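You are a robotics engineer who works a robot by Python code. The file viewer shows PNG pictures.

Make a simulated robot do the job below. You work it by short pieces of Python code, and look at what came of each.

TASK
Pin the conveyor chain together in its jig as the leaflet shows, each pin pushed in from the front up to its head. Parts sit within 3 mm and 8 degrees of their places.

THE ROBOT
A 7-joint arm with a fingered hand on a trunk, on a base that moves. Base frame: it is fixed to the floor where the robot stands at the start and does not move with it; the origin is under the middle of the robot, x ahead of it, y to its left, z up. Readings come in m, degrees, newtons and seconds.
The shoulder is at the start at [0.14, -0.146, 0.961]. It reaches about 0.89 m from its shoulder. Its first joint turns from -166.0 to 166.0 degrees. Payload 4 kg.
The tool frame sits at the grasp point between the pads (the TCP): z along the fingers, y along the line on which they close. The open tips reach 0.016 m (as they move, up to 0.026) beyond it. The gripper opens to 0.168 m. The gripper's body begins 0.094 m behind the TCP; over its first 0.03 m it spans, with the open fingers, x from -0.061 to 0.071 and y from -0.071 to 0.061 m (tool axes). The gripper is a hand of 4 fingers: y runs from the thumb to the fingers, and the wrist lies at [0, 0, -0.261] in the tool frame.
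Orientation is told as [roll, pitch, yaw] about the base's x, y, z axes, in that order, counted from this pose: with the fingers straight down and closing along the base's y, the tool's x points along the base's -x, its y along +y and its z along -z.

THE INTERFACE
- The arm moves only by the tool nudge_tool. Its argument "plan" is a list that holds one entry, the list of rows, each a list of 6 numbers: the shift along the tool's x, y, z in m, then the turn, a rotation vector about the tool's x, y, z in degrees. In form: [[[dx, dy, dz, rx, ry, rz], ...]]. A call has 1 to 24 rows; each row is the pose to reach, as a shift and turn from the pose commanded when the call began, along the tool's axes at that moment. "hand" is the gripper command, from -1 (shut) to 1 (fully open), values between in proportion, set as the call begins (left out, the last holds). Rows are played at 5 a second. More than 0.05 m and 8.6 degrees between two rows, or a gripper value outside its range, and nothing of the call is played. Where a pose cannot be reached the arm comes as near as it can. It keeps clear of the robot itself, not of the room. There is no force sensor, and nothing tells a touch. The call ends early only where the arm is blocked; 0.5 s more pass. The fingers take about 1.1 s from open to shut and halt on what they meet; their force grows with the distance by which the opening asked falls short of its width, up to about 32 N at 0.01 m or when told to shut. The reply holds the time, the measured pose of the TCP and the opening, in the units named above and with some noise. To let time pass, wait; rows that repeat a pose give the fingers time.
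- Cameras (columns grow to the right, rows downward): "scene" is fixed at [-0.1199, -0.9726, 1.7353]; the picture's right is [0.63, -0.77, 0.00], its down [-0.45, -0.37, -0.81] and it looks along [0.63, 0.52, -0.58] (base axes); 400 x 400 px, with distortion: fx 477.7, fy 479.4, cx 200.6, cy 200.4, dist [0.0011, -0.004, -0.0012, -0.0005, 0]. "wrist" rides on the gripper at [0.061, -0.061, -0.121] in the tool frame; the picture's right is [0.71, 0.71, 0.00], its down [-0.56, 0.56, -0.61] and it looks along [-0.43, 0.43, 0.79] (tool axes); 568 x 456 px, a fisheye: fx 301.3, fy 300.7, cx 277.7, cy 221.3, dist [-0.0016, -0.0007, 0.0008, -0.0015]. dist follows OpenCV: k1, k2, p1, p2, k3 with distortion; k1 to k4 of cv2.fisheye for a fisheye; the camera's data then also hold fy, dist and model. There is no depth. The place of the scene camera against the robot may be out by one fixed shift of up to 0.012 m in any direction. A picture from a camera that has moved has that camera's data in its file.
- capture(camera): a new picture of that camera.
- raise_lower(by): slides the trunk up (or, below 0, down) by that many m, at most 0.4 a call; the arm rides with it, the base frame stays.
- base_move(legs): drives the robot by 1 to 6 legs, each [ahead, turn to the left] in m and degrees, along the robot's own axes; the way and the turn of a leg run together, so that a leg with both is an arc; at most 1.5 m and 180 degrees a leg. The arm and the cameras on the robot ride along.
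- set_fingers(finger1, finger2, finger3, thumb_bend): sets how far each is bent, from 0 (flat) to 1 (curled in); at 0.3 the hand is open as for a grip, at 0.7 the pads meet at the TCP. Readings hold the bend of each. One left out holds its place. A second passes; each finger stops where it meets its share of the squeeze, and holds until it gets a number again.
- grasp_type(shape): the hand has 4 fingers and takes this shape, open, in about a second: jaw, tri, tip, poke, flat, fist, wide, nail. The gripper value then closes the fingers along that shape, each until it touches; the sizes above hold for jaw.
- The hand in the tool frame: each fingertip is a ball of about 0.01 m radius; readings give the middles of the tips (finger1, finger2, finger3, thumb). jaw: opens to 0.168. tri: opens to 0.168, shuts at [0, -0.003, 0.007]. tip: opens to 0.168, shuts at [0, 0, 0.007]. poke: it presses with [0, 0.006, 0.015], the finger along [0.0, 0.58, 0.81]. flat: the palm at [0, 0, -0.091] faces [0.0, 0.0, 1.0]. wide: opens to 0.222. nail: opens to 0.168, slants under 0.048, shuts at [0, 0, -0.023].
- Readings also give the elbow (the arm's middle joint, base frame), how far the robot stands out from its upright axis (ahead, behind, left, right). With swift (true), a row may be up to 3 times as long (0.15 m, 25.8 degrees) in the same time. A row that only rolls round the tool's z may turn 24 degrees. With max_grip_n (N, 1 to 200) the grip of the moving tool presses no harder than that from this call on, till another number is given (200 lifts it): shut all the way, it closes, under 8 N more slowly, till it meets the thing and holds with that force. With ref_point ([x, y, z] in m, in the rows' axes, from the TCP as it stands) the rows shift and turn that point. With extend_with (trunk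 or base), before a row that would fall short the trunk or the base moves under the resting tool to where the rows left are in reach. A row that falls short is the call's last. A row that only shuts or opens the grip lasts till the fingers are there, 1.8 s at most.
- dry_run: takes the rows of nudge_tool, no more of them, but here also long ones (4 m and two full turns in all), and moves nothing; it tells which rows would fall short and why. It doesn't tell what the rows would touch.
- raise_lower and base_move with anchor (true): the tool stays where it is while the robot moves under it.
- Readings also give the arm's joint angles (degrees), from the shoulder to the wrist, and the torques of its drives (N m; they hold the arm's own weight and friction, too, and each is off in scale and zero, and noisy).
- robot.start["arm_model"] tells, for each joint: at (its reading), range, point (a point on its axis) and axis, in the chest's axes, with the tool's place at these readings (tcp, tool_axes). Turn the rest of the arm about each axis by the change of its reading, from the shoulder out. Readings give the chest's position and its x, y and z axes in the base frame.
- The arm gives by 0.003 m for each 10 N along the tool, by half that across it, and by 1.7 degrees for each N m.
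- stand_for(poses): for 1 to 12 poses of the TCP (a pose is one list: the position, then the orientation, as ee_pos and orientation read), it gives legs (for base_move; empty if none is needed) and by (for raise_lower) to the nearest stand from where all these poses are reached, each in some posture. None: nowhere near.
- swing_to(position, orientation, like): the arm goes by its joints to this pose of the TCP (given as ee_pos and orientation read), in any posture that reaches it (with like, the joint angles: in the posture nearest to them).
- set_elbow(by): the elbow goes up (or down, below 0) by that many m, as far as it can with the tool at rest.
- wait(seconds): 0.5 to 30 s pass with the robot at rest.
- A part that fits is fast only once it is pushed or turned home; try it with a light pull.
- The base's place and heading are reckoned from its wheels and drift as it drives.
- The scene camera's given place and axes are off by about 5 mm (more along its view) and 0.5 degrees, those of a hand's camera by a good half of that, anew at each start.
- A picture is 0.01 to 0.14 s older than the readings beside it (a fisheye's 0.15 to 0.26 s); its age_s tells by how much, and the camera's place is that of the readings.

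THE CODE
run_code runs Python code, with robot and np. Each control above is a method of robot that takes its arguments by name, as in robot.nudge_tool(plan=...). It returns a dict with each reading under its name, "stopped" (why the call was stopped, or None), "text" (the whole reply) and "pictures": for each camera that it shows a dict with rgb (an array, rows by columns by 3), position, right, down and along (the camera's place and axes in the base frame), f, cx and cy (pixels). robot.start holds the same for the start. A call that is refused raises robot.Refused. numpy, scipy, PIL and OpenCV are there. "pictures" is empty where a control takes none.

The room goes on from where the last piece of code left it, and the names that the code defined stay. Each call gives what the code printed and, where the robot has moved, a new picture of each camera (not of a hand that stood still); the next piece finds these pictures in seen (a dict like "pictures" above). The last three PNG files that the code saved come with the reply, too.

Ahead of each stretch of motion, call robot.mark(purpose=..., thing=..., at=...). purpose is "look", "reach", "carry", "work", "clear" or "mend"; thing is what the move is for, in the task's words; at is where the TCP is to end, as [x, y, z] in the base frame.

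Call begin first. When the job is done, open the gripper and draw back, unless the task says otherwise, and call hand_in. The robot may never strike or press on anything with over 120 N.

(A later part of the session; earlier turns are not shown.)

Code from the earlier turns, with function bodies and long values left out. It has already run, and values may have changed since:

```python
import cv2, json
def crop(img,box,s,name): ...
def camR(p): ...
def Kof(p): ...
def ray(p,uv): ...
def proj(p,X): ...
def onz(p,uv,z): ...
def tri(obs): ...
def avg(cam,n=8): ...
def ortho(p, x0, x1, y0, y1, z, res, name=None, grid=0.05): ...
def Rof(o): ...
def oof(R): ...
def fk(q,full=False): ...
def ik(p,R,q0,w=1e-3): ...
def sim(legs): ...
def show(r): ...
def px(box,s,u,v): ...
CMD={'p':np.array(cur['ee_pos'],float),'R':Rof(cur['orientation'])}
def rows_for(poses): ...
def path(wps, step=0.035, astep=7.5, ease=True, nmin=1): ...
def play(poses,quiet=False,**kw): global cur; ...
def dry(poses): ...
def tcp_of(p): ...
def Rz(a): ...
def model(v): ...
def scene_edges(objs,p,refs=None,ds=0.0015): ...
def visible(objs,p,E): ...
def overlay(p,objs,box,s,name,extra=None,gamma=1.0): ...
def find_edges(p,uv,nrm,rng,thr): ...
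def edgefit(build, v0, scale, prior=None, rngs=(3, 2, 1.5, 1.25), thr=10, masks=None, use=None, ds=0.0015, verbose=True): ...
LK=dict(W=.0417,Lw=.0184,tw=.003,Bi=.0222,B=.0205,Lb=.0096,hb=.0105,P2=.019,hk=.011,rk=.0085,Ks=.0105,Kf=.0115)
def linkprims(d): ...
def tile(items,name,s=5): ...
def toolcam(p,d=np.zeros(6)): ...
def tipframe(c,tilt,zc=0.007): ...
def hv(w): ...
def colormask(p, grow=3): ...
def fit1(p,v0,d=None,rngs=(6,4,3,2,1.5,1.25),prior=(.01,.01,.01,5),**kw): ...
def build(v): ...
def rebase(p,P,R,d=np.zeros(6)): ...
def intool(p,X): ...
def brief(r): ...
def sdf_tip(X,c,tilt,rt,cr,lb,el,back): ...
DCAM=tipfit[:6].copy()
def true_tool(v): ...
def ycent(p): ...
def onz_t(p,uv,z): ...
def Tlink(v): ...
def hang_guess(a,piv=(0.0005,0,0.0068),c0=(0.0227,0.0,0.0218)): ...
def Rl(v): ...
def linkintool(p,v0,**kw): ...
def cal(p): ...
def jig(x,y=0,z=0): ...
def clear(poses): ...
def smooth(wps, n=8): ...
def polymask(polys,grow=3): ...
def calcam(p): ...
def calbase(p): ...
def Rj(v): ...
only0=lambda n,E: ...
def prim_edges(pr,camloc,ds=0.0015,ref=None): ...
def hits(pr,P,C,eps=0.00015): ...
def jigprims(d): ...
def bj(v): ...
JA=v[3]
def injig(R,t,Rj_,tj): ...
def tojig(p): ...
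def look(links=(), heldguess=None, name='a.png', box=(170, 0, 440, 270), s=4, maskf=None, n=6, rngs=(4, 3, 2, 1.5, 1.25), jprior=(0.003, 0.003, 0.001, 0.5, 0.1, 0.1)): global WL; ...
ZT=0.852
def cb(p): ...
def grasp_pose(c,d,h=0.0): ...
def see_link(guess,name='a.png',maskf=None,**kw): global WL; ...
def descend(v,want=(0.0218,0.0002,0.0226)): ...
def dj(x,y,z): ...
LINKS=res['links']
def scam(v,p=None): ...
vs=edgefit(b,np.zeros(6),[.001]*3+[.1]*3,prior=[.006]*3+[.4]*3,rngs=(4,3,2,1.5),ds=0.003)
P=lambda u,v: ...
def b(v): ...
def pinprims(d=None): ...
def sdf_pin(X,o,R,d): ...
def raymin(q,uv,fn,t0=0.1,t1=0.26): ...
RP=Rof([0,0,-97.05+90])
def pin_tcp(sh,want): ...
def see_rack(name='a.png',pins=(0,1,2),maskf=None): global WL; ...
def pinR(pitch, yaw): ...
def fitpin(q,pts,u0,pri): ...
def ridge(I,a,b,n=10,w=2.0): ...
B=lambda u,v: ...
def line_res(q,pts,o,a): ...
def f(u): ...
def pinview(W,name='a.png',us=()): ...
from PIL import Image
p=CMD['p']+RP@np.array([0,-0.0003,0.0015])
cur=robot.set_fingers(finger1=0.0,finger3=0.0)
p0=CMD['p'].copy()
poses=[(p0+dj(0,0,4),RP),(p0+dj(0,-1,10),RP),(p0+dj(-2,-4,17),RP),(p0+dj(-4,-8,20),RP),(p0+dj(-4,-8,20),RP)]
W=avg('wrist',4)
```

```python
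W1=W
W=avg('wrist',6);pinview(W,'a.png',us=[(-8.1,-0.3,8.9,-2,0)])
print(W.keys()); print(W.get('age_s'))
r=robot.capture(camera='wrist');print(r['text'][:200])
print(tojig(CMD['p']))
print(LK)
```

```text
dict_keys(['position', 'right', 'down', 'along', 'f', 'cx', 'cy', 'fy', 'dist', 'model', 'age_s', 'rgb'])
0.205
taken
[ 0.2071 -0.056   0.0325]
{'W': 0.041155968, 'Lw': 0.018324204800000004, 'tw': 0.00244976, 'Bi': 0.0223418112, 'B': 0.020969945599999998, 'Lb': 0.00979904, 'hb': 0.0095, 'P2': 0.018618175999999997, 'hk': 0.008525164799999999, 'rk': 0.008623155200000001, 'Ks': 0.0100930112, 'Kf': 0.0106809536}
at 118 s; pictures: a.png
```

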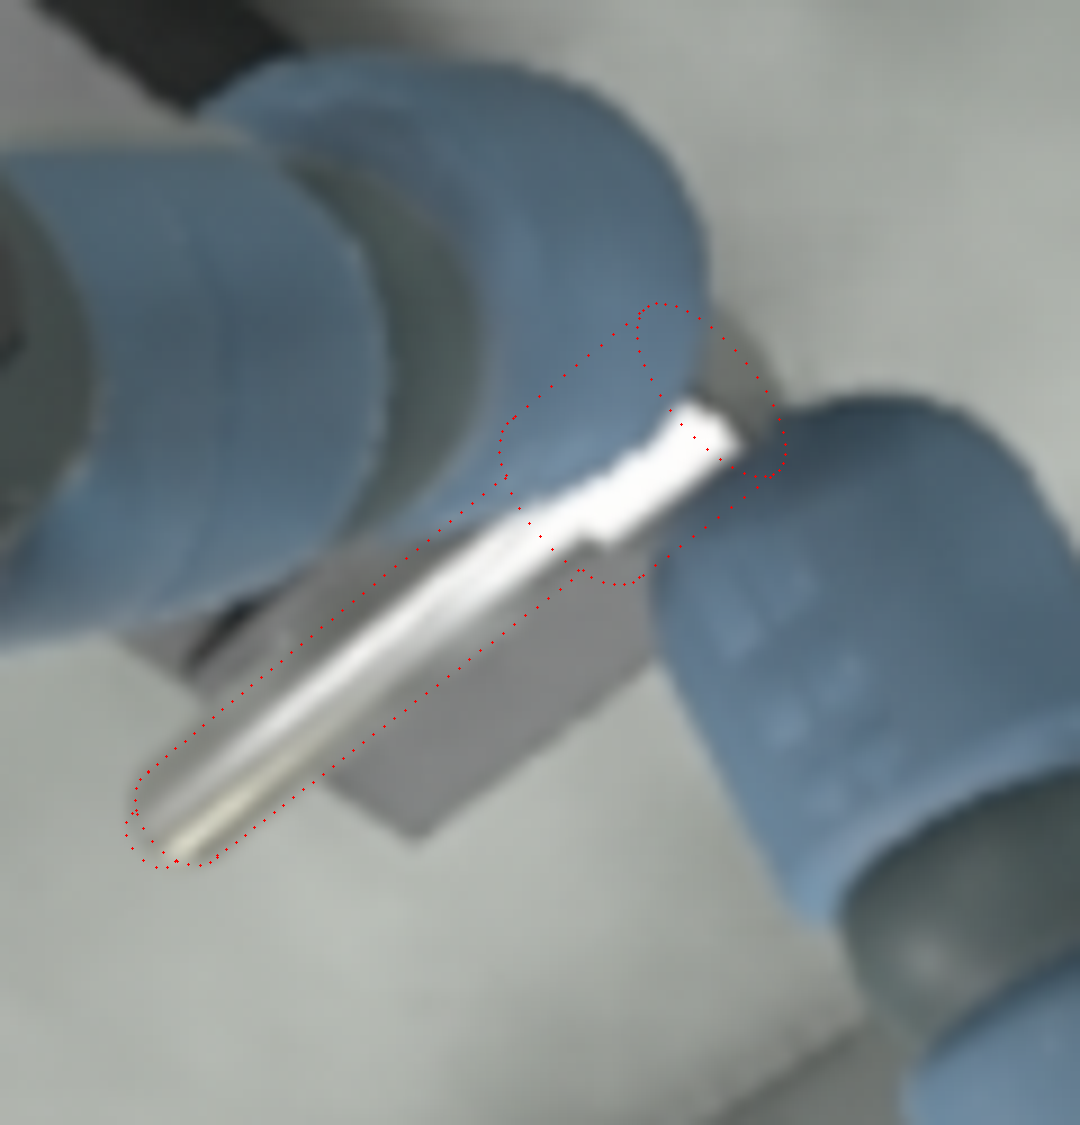

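```python
PU=np.array([-8.1,-0.3,8.9,-2,0])
p0=CMD['p'].copy()
tgt=jig(-0.040,-0.0765,0.0215)
wps=[(p0,RP),(jig(0.160,-0.078,0.036),RP),(jig(0.02,-0.082,0.034),RP),(jig(-0.032,-0.080,0.027),RP),(tgt,RP)]
poses=path(smooth(wps),step=0.035)
print(len(poses),clear(poses));print(np.round([tojig(p)*1e3 for p,_ in poses],1))
dry(poses)
```

```text
9 0.121
[[192.8 -62.7  33.5]
 [163.2 -73.3  35.1]
 [131.8 -77.7  35.4]
 [100.2 -79.7  35.1]
 [ 68.6 -80.6  34.6]
 [ 37.  -81.2  33.7]
 [  5.4 -81.3  31.8]
 [-25.9 -79.9  27.3]
 [-40.  -76.5  21.5]]
every row is in reach
fingertips at the last pose, as now bent (base frame): [[0.457, -0.268, 0.907], [0.584, -0.273, 0.886], [0.707, -0.299, 0.906], [0.581, -0.295, 0.886]]
at 118 s; pictures: scene, wrist
```

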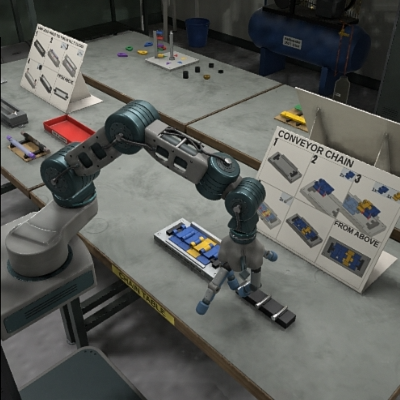

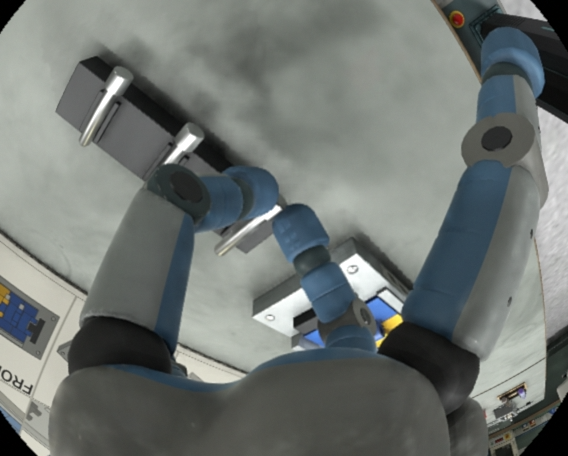

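```python
WPRE=W
tgt=jig(-0.040,-0.0765,0.022)
wps[-1]=(tgt,RP)
poses=path(smooth(wps),step=0.035);poses+=[poses[-1]]*2
play(poses,quiet=True);brief(cur);print(cur['bend'],cur['clock'])
L=look(links=LINKS,name='b.png',box=(90,120,380,360),s=4)
W=WL;pinview(W,'a.png',us=[PU])
```

```text
z 0.8918 cmd 0.8917 tau [-10.43, -4.87, 0.01, 0.11] tips [0.0004, 0.0048, 0.0033] [0.0003, -0.0079, 0.0031] w 0.1124
[0.02, 0.72, 0.0, 0.69] 120.1
n [1178] rms px 0.409 med 0.27
jig shift mm [ 0.54 -0.27 -0.24] ang [0.17 0.16 0.01]
link -59.56 1.87 0.04
link -22.14 2.81 1.17
link 16.35 2.2 0.58
link 55.04 1.94 -0.07
at 120 s; pictures: scene, wrist, b.png, a.png
```

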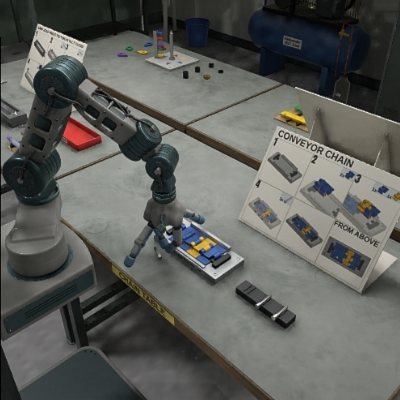

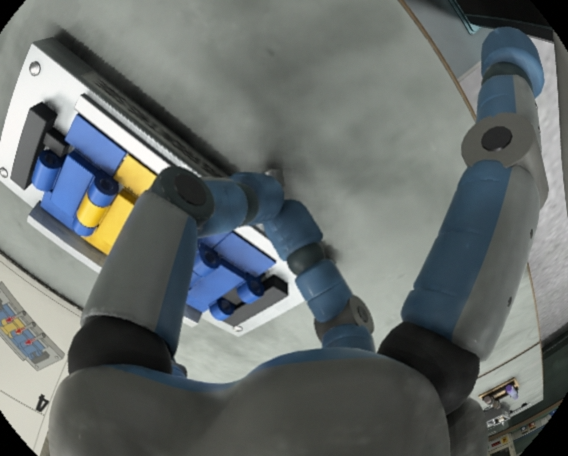

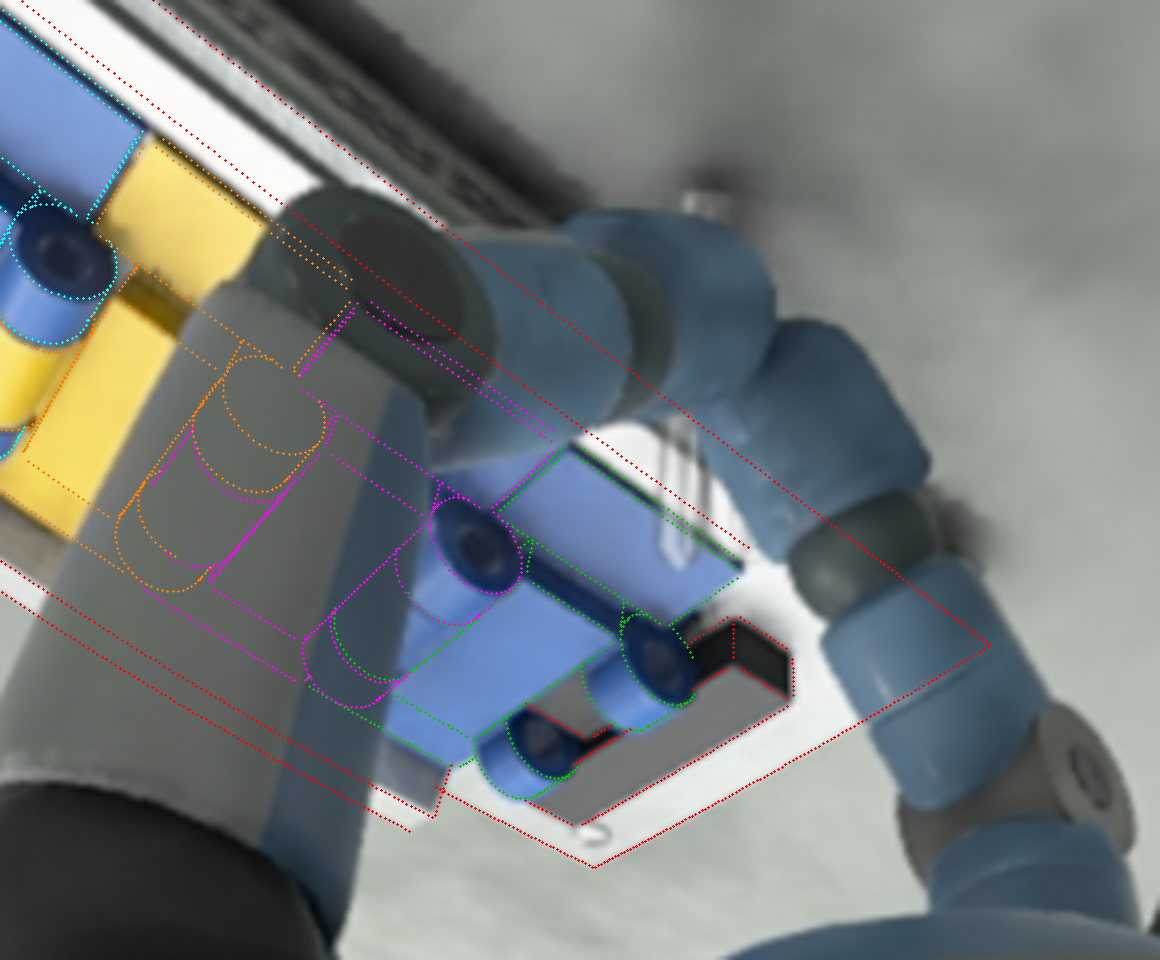

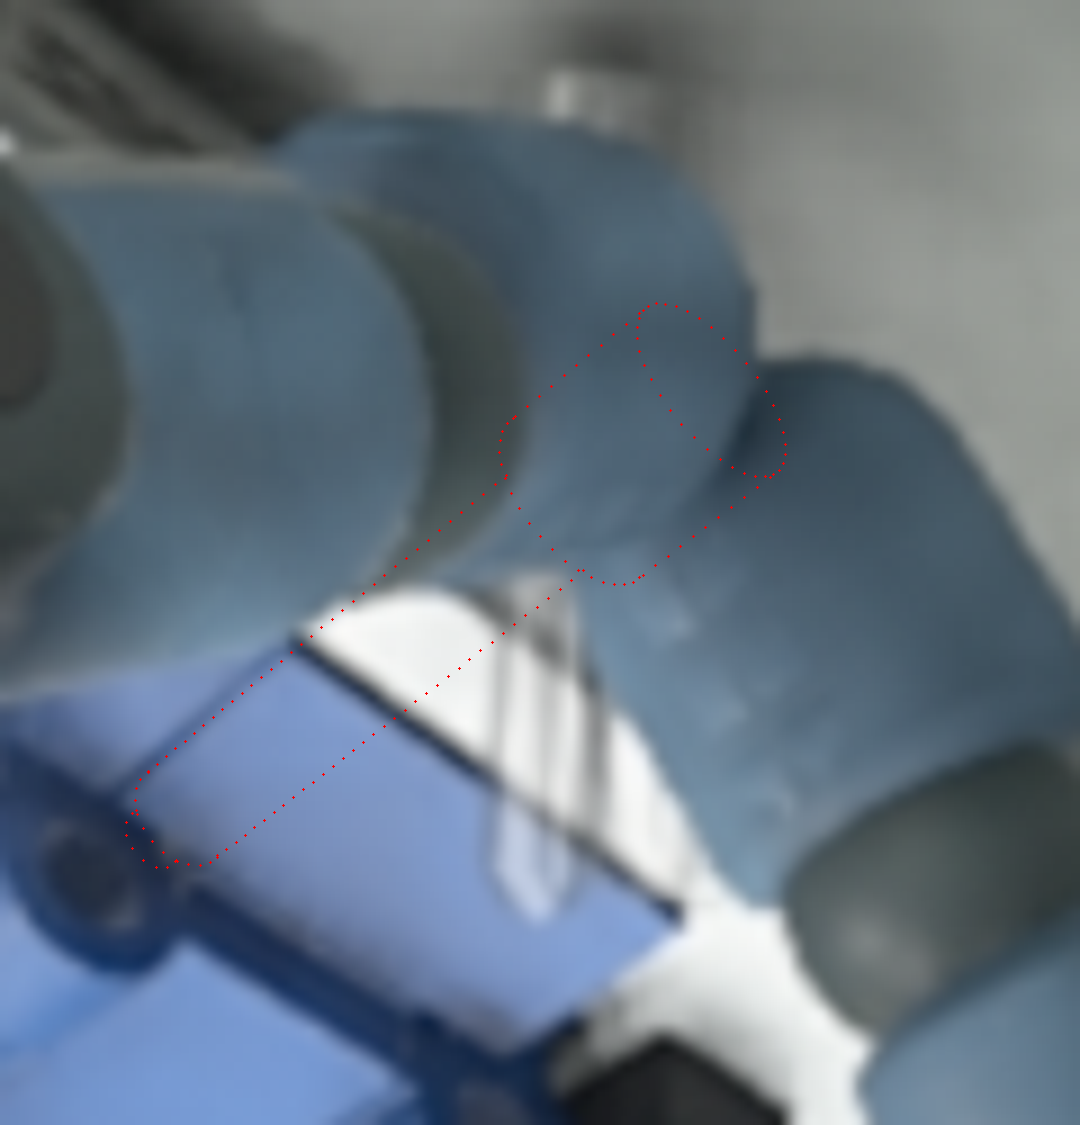

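```python
W=avg('wrist',6);S=avg('scene',8)
crop(W['rgb'],(200,130,380,310),6,'a.png');crop(S['rgb'],(120,205,220,305),10,'b.png')
Image.fromarray(np.clip(W['rgb'],0,255).astype(np.uint8)).resize((1136,912),Image.LANCZOS).save('w.png')
```

```text
at 122 s; pictures: a.png, b.png, w.png
```

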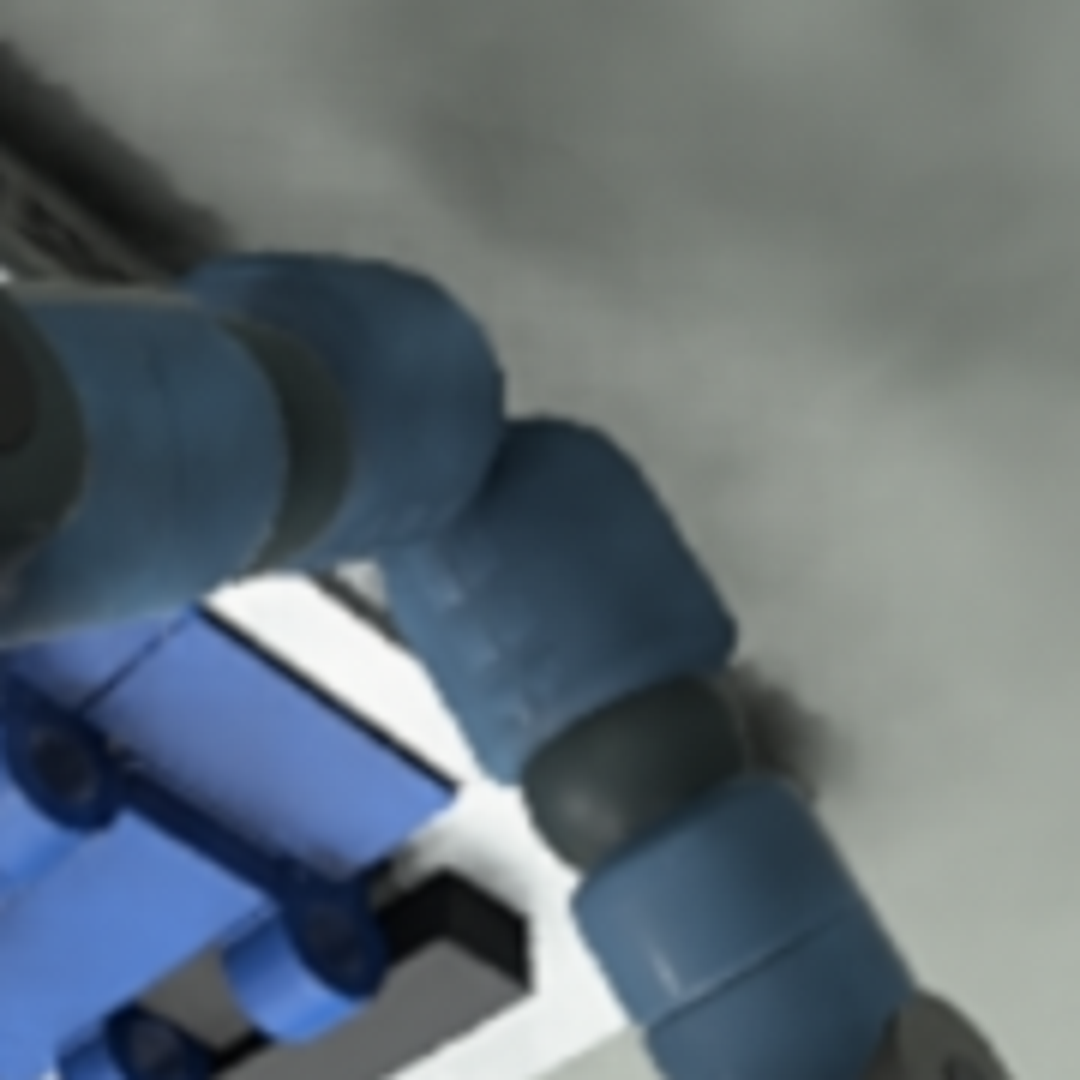

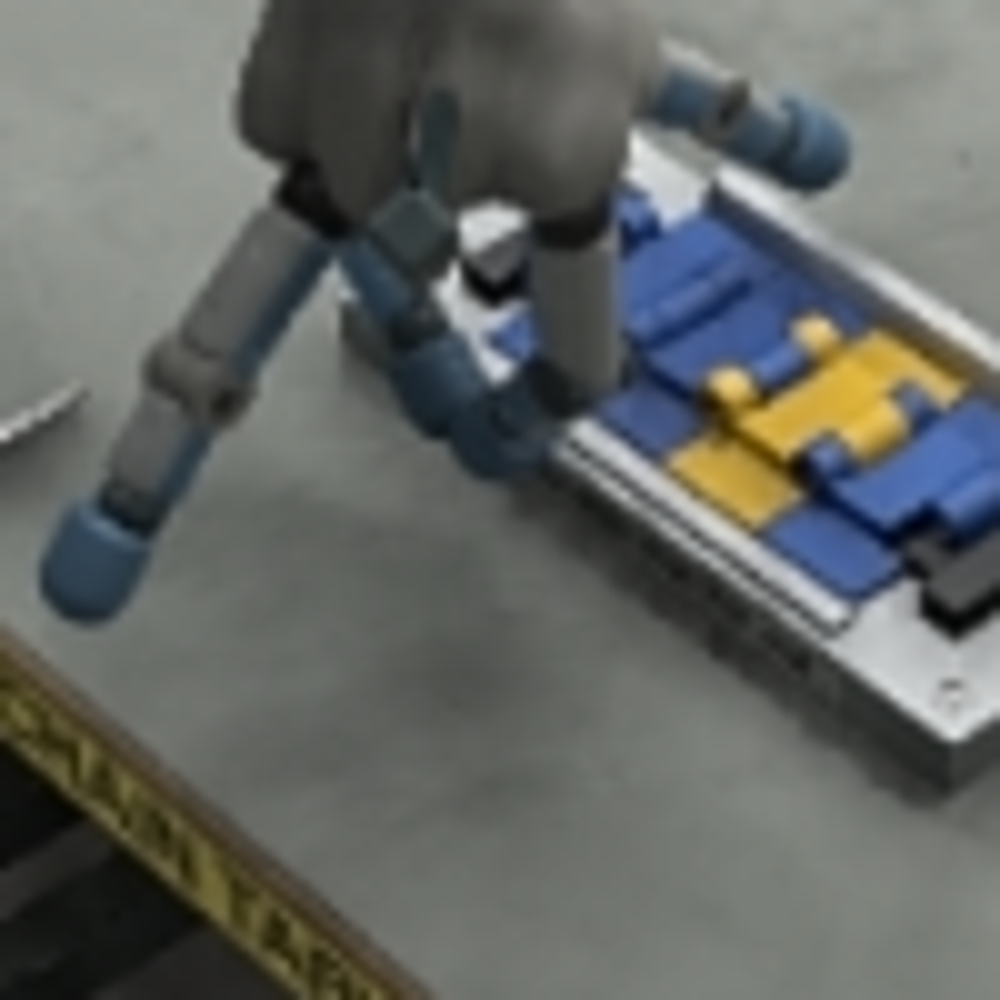

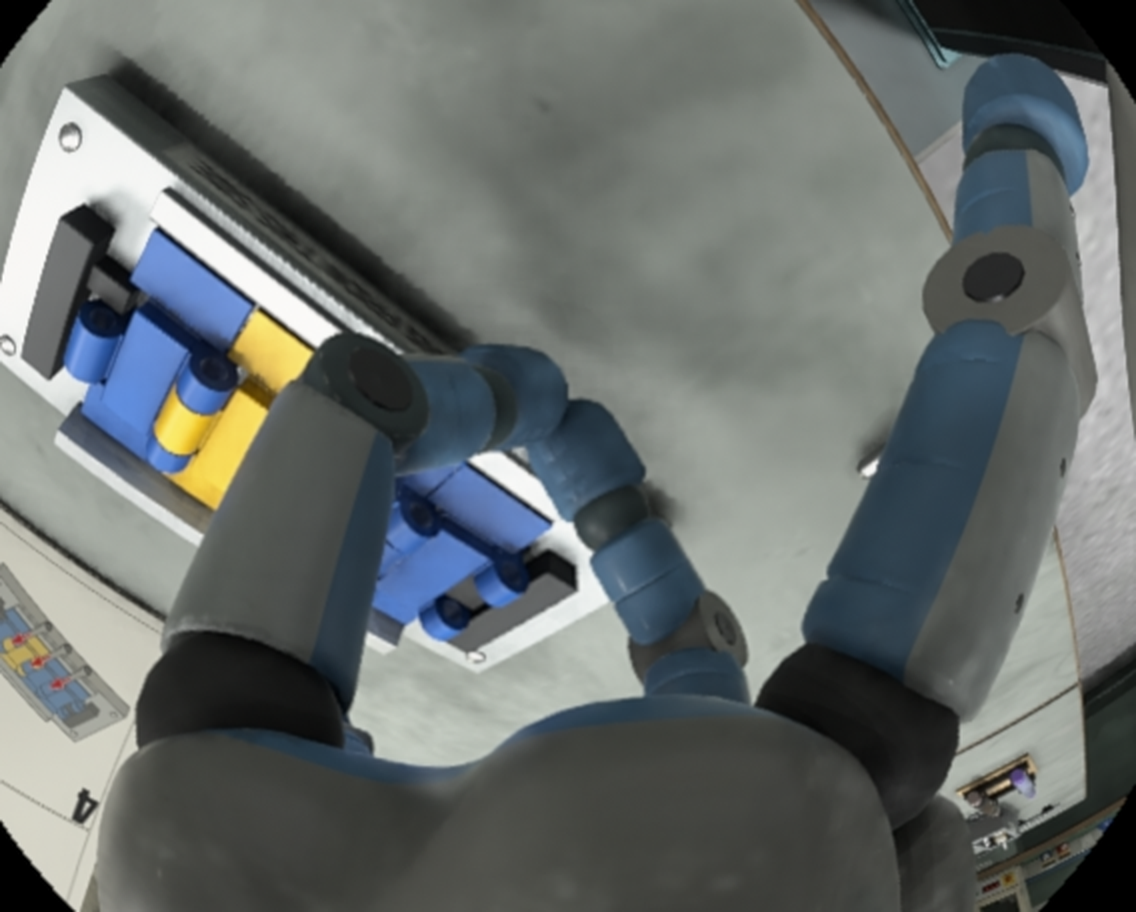

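```python
S=avg('scene',8);W=avg('wrist',4)
crop(S['rgb'],(70,200,190,320),9,'b.png');crop(W['rgb'],(380,130,560,310),6,'a.png')
```

```text
at 122 s; pictures: b.png, a.png
```

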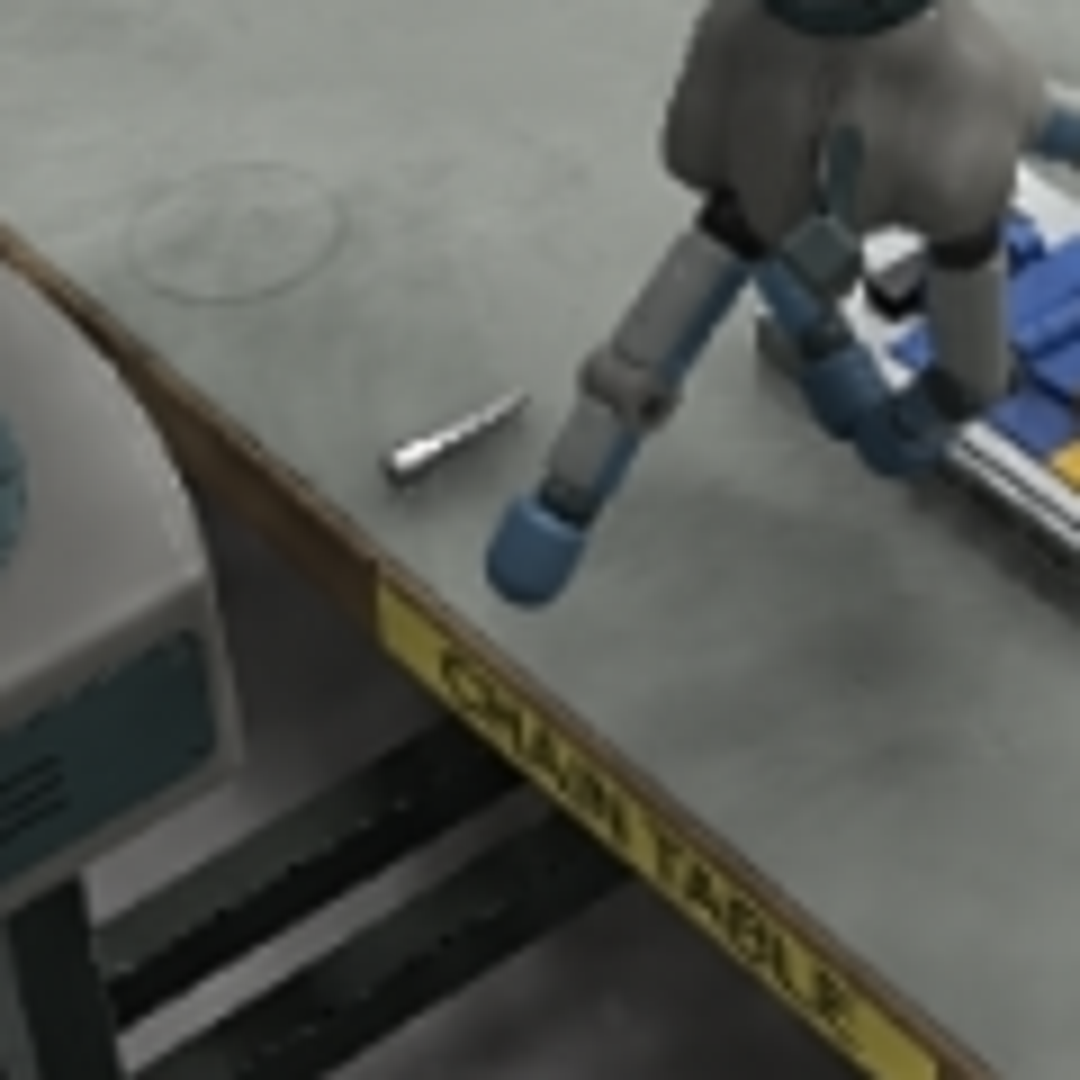

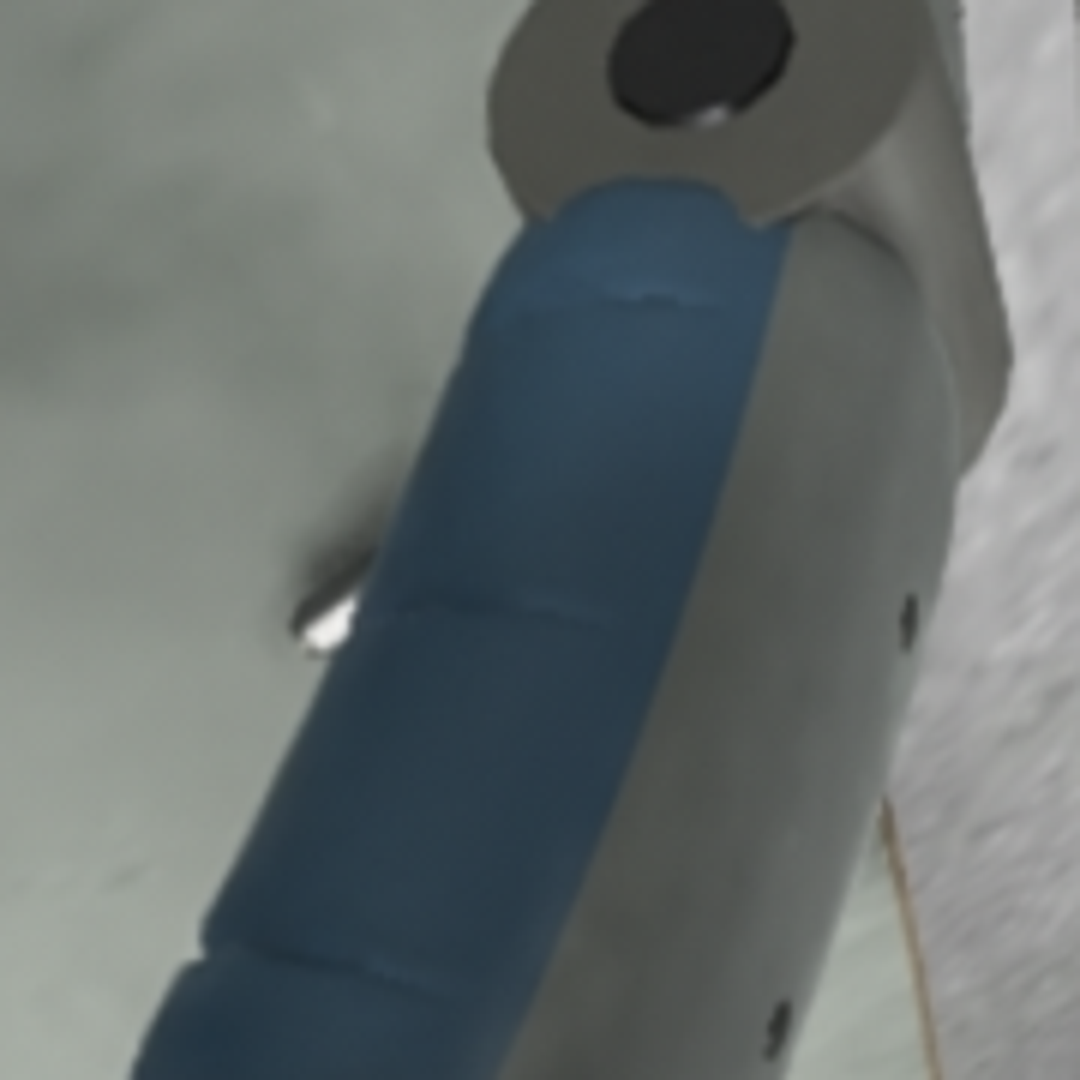

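```python
Sc=scam(vs,S)
box=(70,200,190,320)
for uv,z in [((392,468),0.858),((526,399),0.8556)]:
    P=onz(Sc,px(box,9,*uv),z);print(P,tojig(np.ravel(P))*1e3)
q=rebase(W,CMD['p'],CMD['R'],DCAM)
P=onz(q,px((380,130,560,310),6,312,640),0.8556);print(P,tojig(np.ravel(P))*1e3)
for uv in [(380,562),(935,1062),(100,320)]:
    P=onz(Sc,px(box,9,*uv),0.852);print('edge',P,tojig(np.ravel(P))*1e3)
print(cur['joint angles'],cur['elbow'],cur['chest position'])
print(robot.start['arm_model'])
```

```text
[[ 0.4996 -0.1599  0.858 ]] [-152.2407 -174.0505  -11.7026]
[[ 0.5495 -0.1664  0.8556]] [-152.1586 -123.7517  -14.1026]
[[ 0.5465 -0.1651  0.8556]] [-153.1022 -126.875   -14.1026]
edge [[ 0.4729 -0.1829  0.852 ]] [-126.005  -197.6499  -17.7026]
edge [[ 0.4344 -0.4404  0.852 ]] [ 134.2644 -202.879   -17.7026]
edge [[ 0.4932 -0.0282  0.852 ]] [-282.0552 -197.2217  -17.7026]
[-57.6, 111.7, 19.3, 117.1, 0.0, 43.4, -144.1] [0.4748, -0.0899, 1.335] [0.2518, -0.1028, 1.1007]
{'at': [61.27, -56.37, -26.95, 117.18, -21.08, 89.77, -73.82], 'range': [[-164.0, 164.0], [-135.0, 135.0], [-84.0, 118.0], [2.0, 147.0], [-84.0, 84.0], [-115.0, 115.0], [-172.0, 172.0]], 'point': [[0.06, 0.0, -0.1597], [0.1398, -0.1455, -0.0797], [0.1398, -0.1455, 0.0001], [0.0533, -0.1381, 0.2502], [0.2642, -0.1562, 0.2852], [0.3361, -0.1353, 0.285], [0.3361, -0.1352, 0.215]], 'axis': [[0.0, 0.0, -1.0], [0.0, 0.0, -1.0], [0.0855, 0.9963, 0.0], [0.0855, 0.9963, 0.0], [-0.0041, 0.0003, -1.0], [-0.2786, 0.9604, 0.0014], [-0.0003, 0.0014, -1.0]], 'slides': [False, False, False, False, False, False, False], 'tcp': [0.3361, -0.135, 0.0242], 'tool_axes': [[-1.0, 0.0001, 0.0003], [0.0001, 1.0, 0.0014], [-0.0003, 0.0014, -1.0]]}
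at 122 s; pictures: none, as the robot has not moved
```

```python
wps=[(jig(-0.055,-0.090,0.050),RP),(jig(-0.1525,-0.152,0.045),RP)]
poses=path(smooth(wps),step=0.035)
dry(poses+[(jig(-0.1525,-0.152,0.01),RP),(jig(-0.1525,-0.152,-0.02),RP),(jig(-0.1525,-0.152,-0.035),RP)])
```

```text
would fall short: row 3, 4, 5, 6, 7, 8, 9 (row 3: the arm would meet the robot's body; short by 0.01 m and 0.0 degrees; the last pose is in reach with the trunk moved by -0.1 m; with extend_with the robot looks for a place from which the rows are in reach)
fingertips at the last pose, as now bent (base frame): [[0.397, -0.147, 0.85], [0.523, -0.157, 0.832], [0.647, -0.178, 0.85], [0.521, -0.17, 0.831]]
at 122 s; pictures: scene, wrist
```

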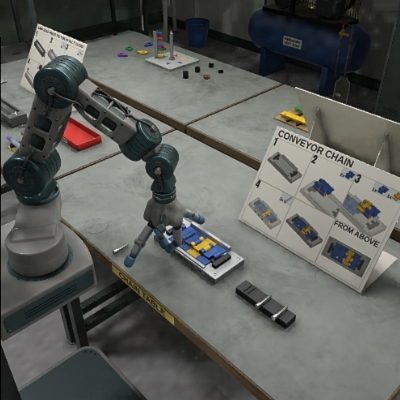

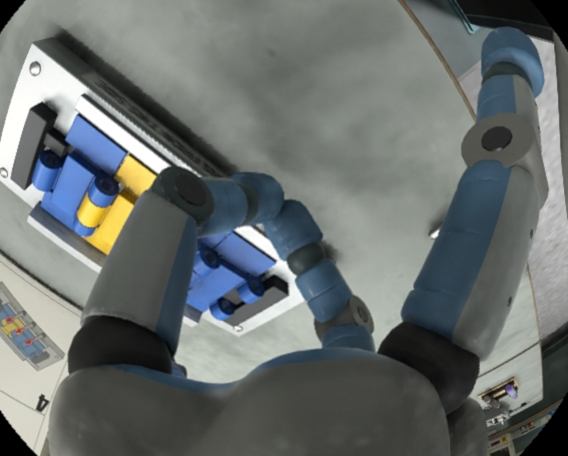

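```python
o=[0,0,-7.05]
P=[jig(-0.1525,-0.152,0.045),jig(-0.1525,-0.152,-0.035),jig(-0.04,-0.078,0.0),jig(-0.04,-0.04,0.02),jig(0.036,-0.04,0.02),jig(0.311,-0.047,-0.01),jig(0.311,-0.047,0.04)]
r=robot.stand_for(poses=[[*map(float,p.round(4)),*o] for p in P]);print(r['text'])
for y in (-0.152,-0.12,-0.1):
  for yaw in (-7,-37,23):
    R=Rof([0,0,yaw]);print(y,yaw,robot.dry_run(plan=[rows_for([(jig(-0.06,-0.08,0.05),RP),(jig(-0.1525,y,0.045),R),(jig(-0.1525,y,-0.03),R)])])['text'].split('\n')[0])
S=avg('scene',6);crop(S['rgb'],(0,180,200,400),5,'b.png')
```

```text
legs: [[0.0, -90.0], [0.3, 0.0], [0.0, 90.0]]
by: 0.0
-0.152 -7 would fall short: row 2, 3 (row 2: the arm would meet the robot's body; short by 0.073 m and 0.0 degrees; the last pose is in reach with the trunk moved by -0.1 m; with extend_with the robot looks for a place from which the rows are in reach)
-0.152 -37 would fall short: row 2, 3 (row 2: the arm would meet the robot's body; short by 0.07 m and 18.0 degrees; the last pose is in reach with the trunk moved by -0.1 m; with extend_with the robot looks for a place from which the rows are in reach)
-0.152 23 would fall short: row 2, 3 (row 2: the arm would meet the robot's body; short by 0.069 m and 18.0 degrees; the last pose is in reach with the trunk moved by -0.1 m; with extend_with the robot looks for a place from which the rows are in reach)
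-0.12 -7 would fall short: row 2, 3 (row 2: the arm would meet the robot's body; short by 0.03 m and 0.0 degrees; the last pose is in reach with the trunk moved by -0.1 m; with extend_with the robot looks for a place from which the rows are in reach)
-0.12 -37 every row is in reach
-0.12 23 every row is in reach
-0.1 -7 every row is in reach
-0.1 -37 every row is in reach
-0.1 23 every row is in reach
at 122 s; pictures: scene, wrist, b.png
```

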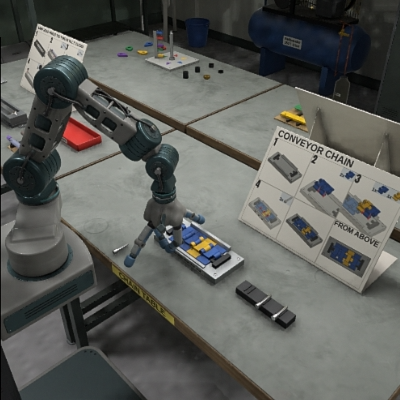

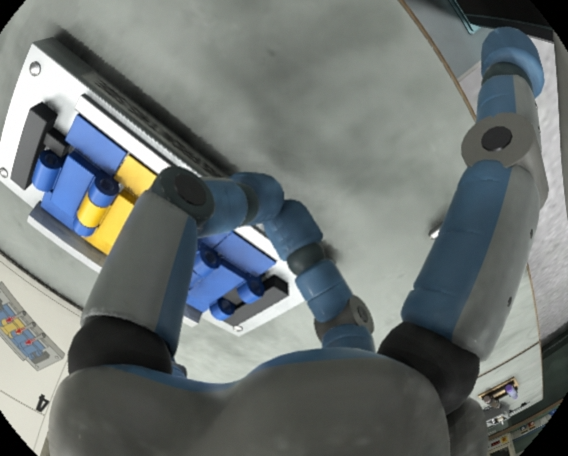

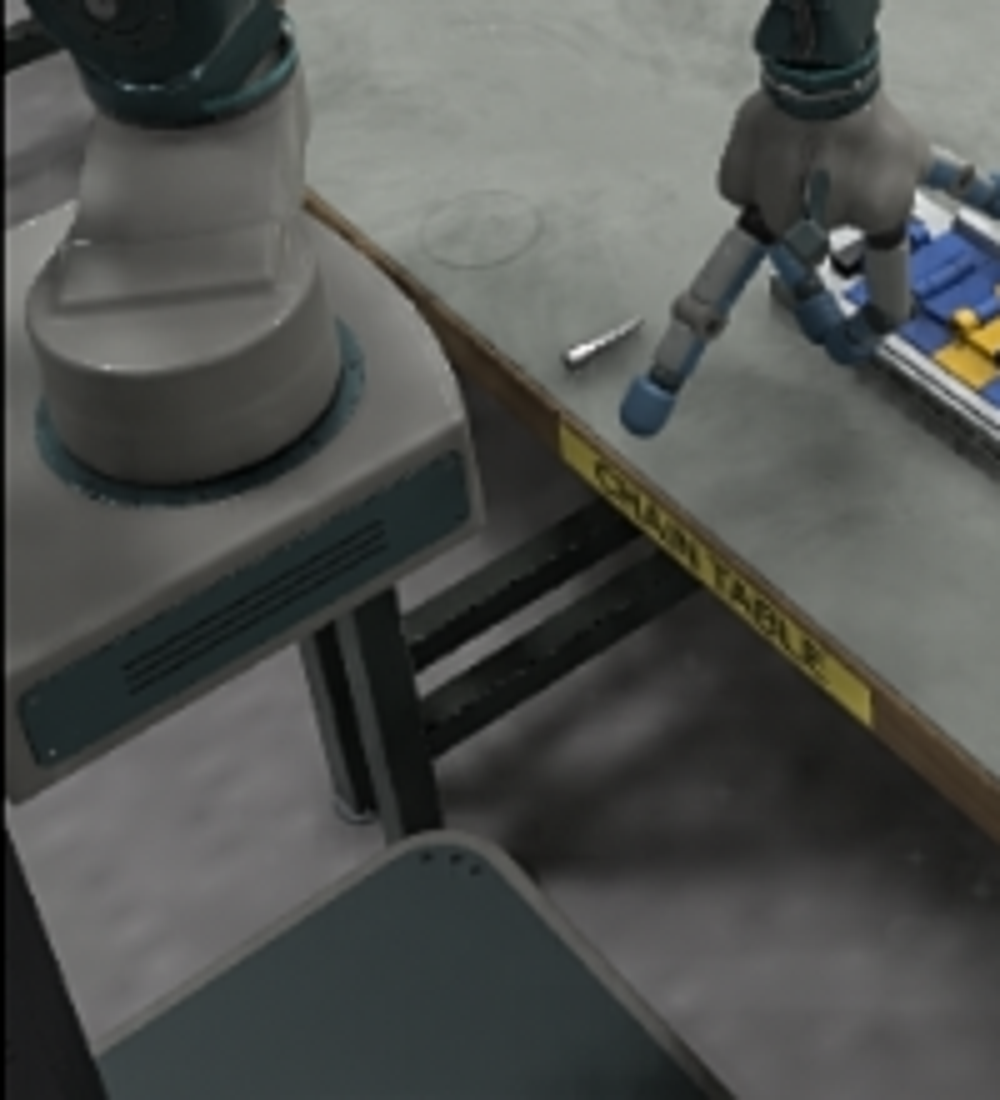

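```python
C=np.array(cur['chest position']);CA=np.array(cur['chest axes']).T
print(CA.round(3));q=np.array(cur['joint angles'])
p,R=fk(q);print(C+CA@p,cur['ee_pos'])
if np.linalg.norm(C+CA@p-cur['ee_pos'])>0.02: CA=CA.T;print(C+CA@p)
hd=np.radians(-7.2);f=np.array([np.cos(hd),np.sin(hd),0])
for back in (0.0,0.07,0.09):
    C2=C-back*f;qq=q.copy();print('back',back)
    for P in [jig(-0.1525,-0.152,-0.035),jig(-0.04,-0.04,0.0),jig(0.1,-0.07,0.0),jig(0.26,-0.047,0.0),jig(0.311,-0.047,0.03)]:
        qq,e=ik(CA.T@(P-C2),CA.T@RP,qq);print(qq.round(0),round(e,4))
print(tojig(onz(Sc,px((0,180,200,400),5,470,425),0.94)[0]),tojig(onz(Sc,px((0,180,200,400),5,420,305),0.94)[0]),tojig(C))
```

```text
[[ 0.992  0.124  0.   ]
 [-0.124  0.992 -0.   ]
 [-0.     0.     1.   ]]
[ 0.583  -0.2848  0.893 ] [0.5834, -0.285, 0.8918]
back 0.0
[ -72.  120.   15.  143.    0.   23. -138.] 0.0
[ -54.  104.   25.  114.    0.   41. -140.] 0.0
[ -36.  103.   34.   99.   -0.   47. -157.] 0.0
[  -8.   80.   49.   71.   -0.   60. -162.] 0.0
[   2.   70.   51.   61.   -0.   68. -163.] 0.0
back 0.07
[ -70.  109.   21.  131.    0.   28. -129.] 0.0
[ -51.   93.   31.  104.    0.   45. -133.] 0.0
[ -34.   92.   38.   91.   -0.   51. -148.] 0.0
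[  -4.   68.   53.   64.   -0.   63. -154.] 0.0
[   7.   57.   56.   53.   -0.   71. -155.] 0.0
back 0.09
[ -70.  106.   23.  128.    0.   29. -126.] 0.0
[ -50.   90.   33.  100.    0.   47. -131.] 0.0
[ -33.   89.   40.   88.   -0.   52. -146.] 0.0
[  -3.   64.   55.   61.   -0.   64. -152.] 0.0
[   9.   53.   57.   50.   -0.   73. -152.] 0.0
[-0.0637 -0.2821  0.0703] [-0.1571 -0.2511  0.0703] [-0.1772 -0.4272  0.231 ]
at 122 s; pictures: none, as the robot has not moved
```

```python
robot.mark(purpose='mend',thing='first pin',at=jig(-0.1525,-0.155,0.02).round(4).tolist())
poses=path([(jig(-0.065,-0.070,0.046),RP)],step=0.03)
play(poses,quiet=True);brief(cur)
b0=np.array(cur['robot x, y, heading']);e0=np.array(cur['ee_pos'])
cur=robot.base_move(legs=[[-0.10,0]]);print(cur['text'][:300])
b1=np.array(cur['robot x, y, heading']);e1=np.array(cur['ee_pos']);print(b0,b1,e1-e0,cur['orientation'])
Rb=Rz(b1[2]-b0[2]);CMD['p']=np.r_[b1[:2],0]+Rb@(CMD['p']-np.r_[b0[:2],0]);CMD['R']=Rb@CMD['R'];print(CMD['p'],e1,tojig(CMD['p']),oof(CMD['R']))
```

```text
z 0.9169 cmd 0.9157 tau [-9.65, -5.15, 0.01, 0.12] tips [0.0004, 0.0048, 0.0033] [0.0003, -0.0079, 0.0031] w 0.1124
clock: 124.3
ee_pos: [0.4939, -0.247, 0.9168]
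orientation: [0.0, -0.1, -7.1]
grip_width: 0.1124
shape: fingers
bend: [0.02, 0.72, 0.0, 0.69]
fingertips: [[0.1255, -0.0009, -0.0145], [0.0004, 0.0048, 0.0033], [-0.1264, -0.0002, -0.0151], [0.0003, -0.0079, 0.0031]]
joint angles: [-59.9, 110.2, 14.3, 1
[ 0.2514 -0.1009 -7.2   ] [ 0.1515 -0.09   -7.2   ] [-0.0972  0.011  -0.0001] [0.0, -0.1, -7.1]
[ 0.4918 -0.2488  0.9157] [ 0.4939 -0.247   0.9168] [-0.063  -0.1705  0.046 ] [ 0.    0.   -7.05]
at 124 s; pictures: scene, wrist
```

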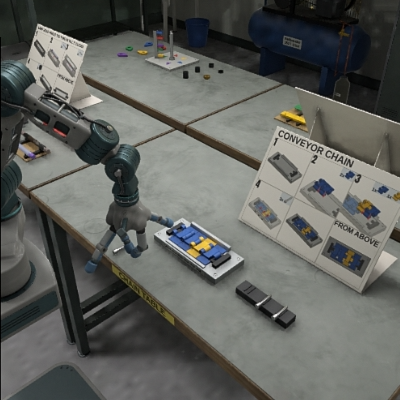

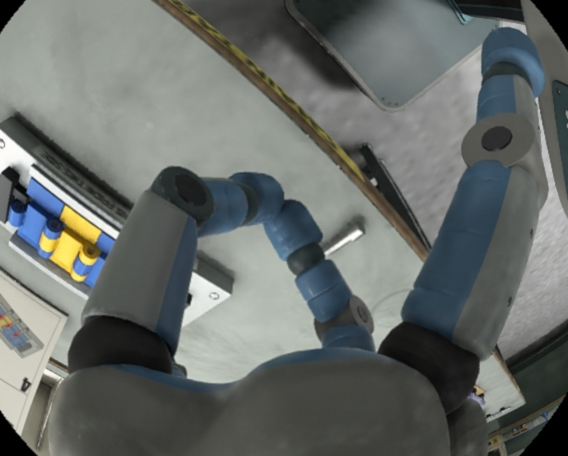

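```python
cur=robot.grasp_type(shape='nail');print(cur['text'][:700])
W=avg('wrist',6)
Image.fromarray(np.clip(W['rgb'],0,255).astype(np.uint8)).resize((1136,912),Image.LANCZOS).save('w.png')
print(CMD['p'],cur['ee_pos'])
```

```text
clock: 125.2
ee_pos: [0.4929, -0.2462, 0.9162]
orientation: [0.0, -0.1, -7.1]
grip_width: 0.168
shape: nail
bend: [0.04, 0.32, 0.05, 0.3]
fingertips: [[0.1239, 0.0, -0.0122], [-0.0005, 0.0889, 0.0095], [-0.1241, 0.0, -0.0126], [0.0004, -0.0892, 0.0076]]
joint angles: [-59.9, 110.1, 14.3, 118.5, -0.1, 47.1, -140.2]
joint torques: [-0.03, 0.35, -10.07, -4.8, 0.11, 0.01, 0.07]
elbow: [0.3676, -0.0512, 1.3458]
trunk travel left (down, up): [-0.584, 0.006]
robot x, y, heading: [0.1517, -0.0901, -7.2]
stands out: [0.495, 0.257, 0.267, 0.267]
chest position: [0.1526, -0.0909, 1.1002]
chest axes: [[0.9923, -0.124, 0.0], [0.124, 0.9923, -0.0001], [0.0, 0.0001, 1.0]]
[ 0.4918 -0.2488  0.9157] [0.4929, -0.2462, 0.9162]
at 125 s; pictures: scene, wrist, w.png
```

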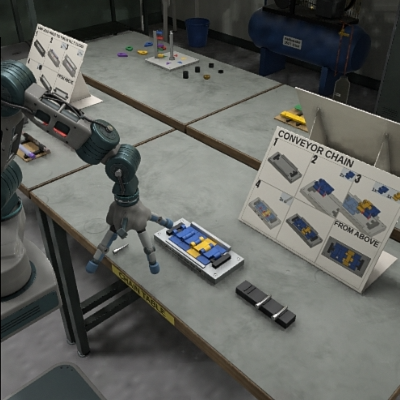

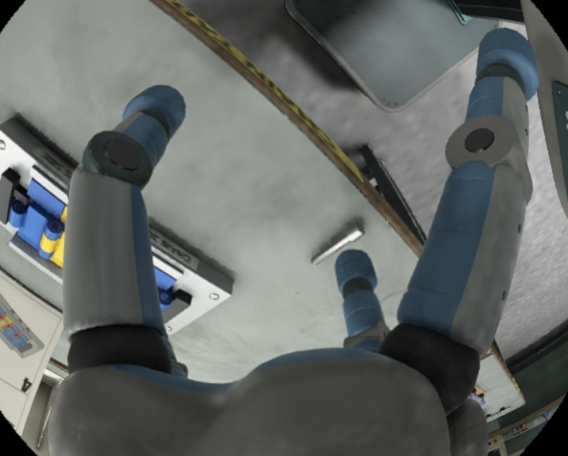

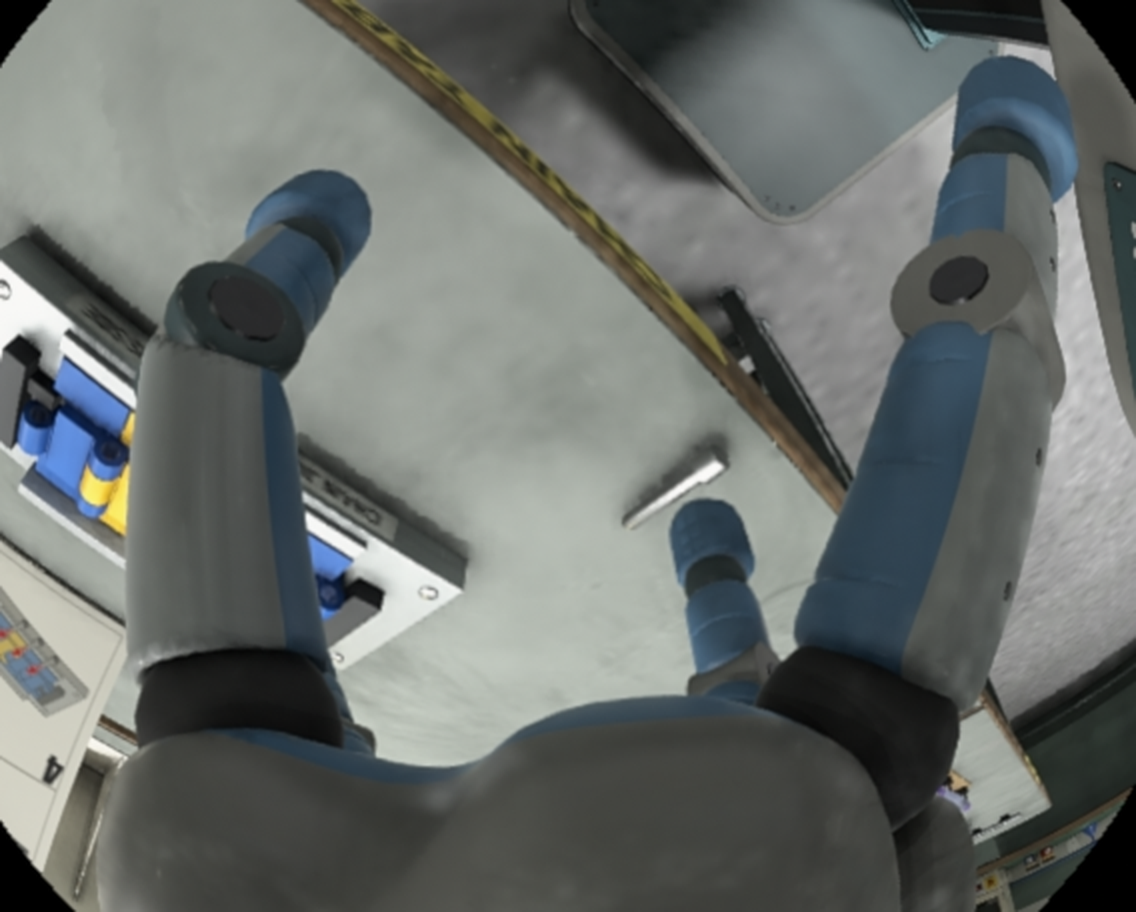

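```python
mk=np.zeros((456,568),np.uint8)
cv2.fillPoly(mk,[np.array([(55,330),(60,170),(120,90),(190,80),(155,190),(170,340),(200,380),(0,456),(0,400)],np.int32)],1)
mk[345:]=1
L=look(links=LINKS[2:],name='b.png',box=(0,100,260,360),s=4,maskf=mk>0,jprior=(.005,.005,.001,.5,.1,.1))
q=L['q'];W=WL
def tablepin(v):
    # shoulder x,y (jig frame, m), yaw; lying on the table
    t=np.radians(3.5);a=Rz(JA+v[2])@np.array([0,np.cos(t),-np.sin(t)]);x=np.cross(a,[0,0,1.]);x/=np.linalg.norm(x)
    return np.array([x,a,np.cross(x,a)]).T,jig(v[0],v[1],ZT+0.0059)
ZT=-0.018
q['mask']=None
v=edgefit(lambda v:[(q,[(*tablepin(v),pinprims())])],[-0.1525,-0.165,0],[.001,.001,1],prior=[.01,.01,10],rngs=(4,3,2,1.5),thr=6,ds=0.001)
print(v);overlay(q,[(*tablepin(v),pinprims())],(290,195,390,295),10,'a.png',gamma=0.7)
```

```text
n [694] rms px 0.371 med 0.197
jig shift mm [ 2.1  -1.13 -0.67] ang [ 0.29 -0.15  0.1 ]
link 17.37 4.74 -2.21
link 55.39 3.73 -0.08
n [92] rms px 0.579 med 0.328
[-0.154  -0.1644 -4.4274]
at 125 s; pictures: b.png, a.png
```

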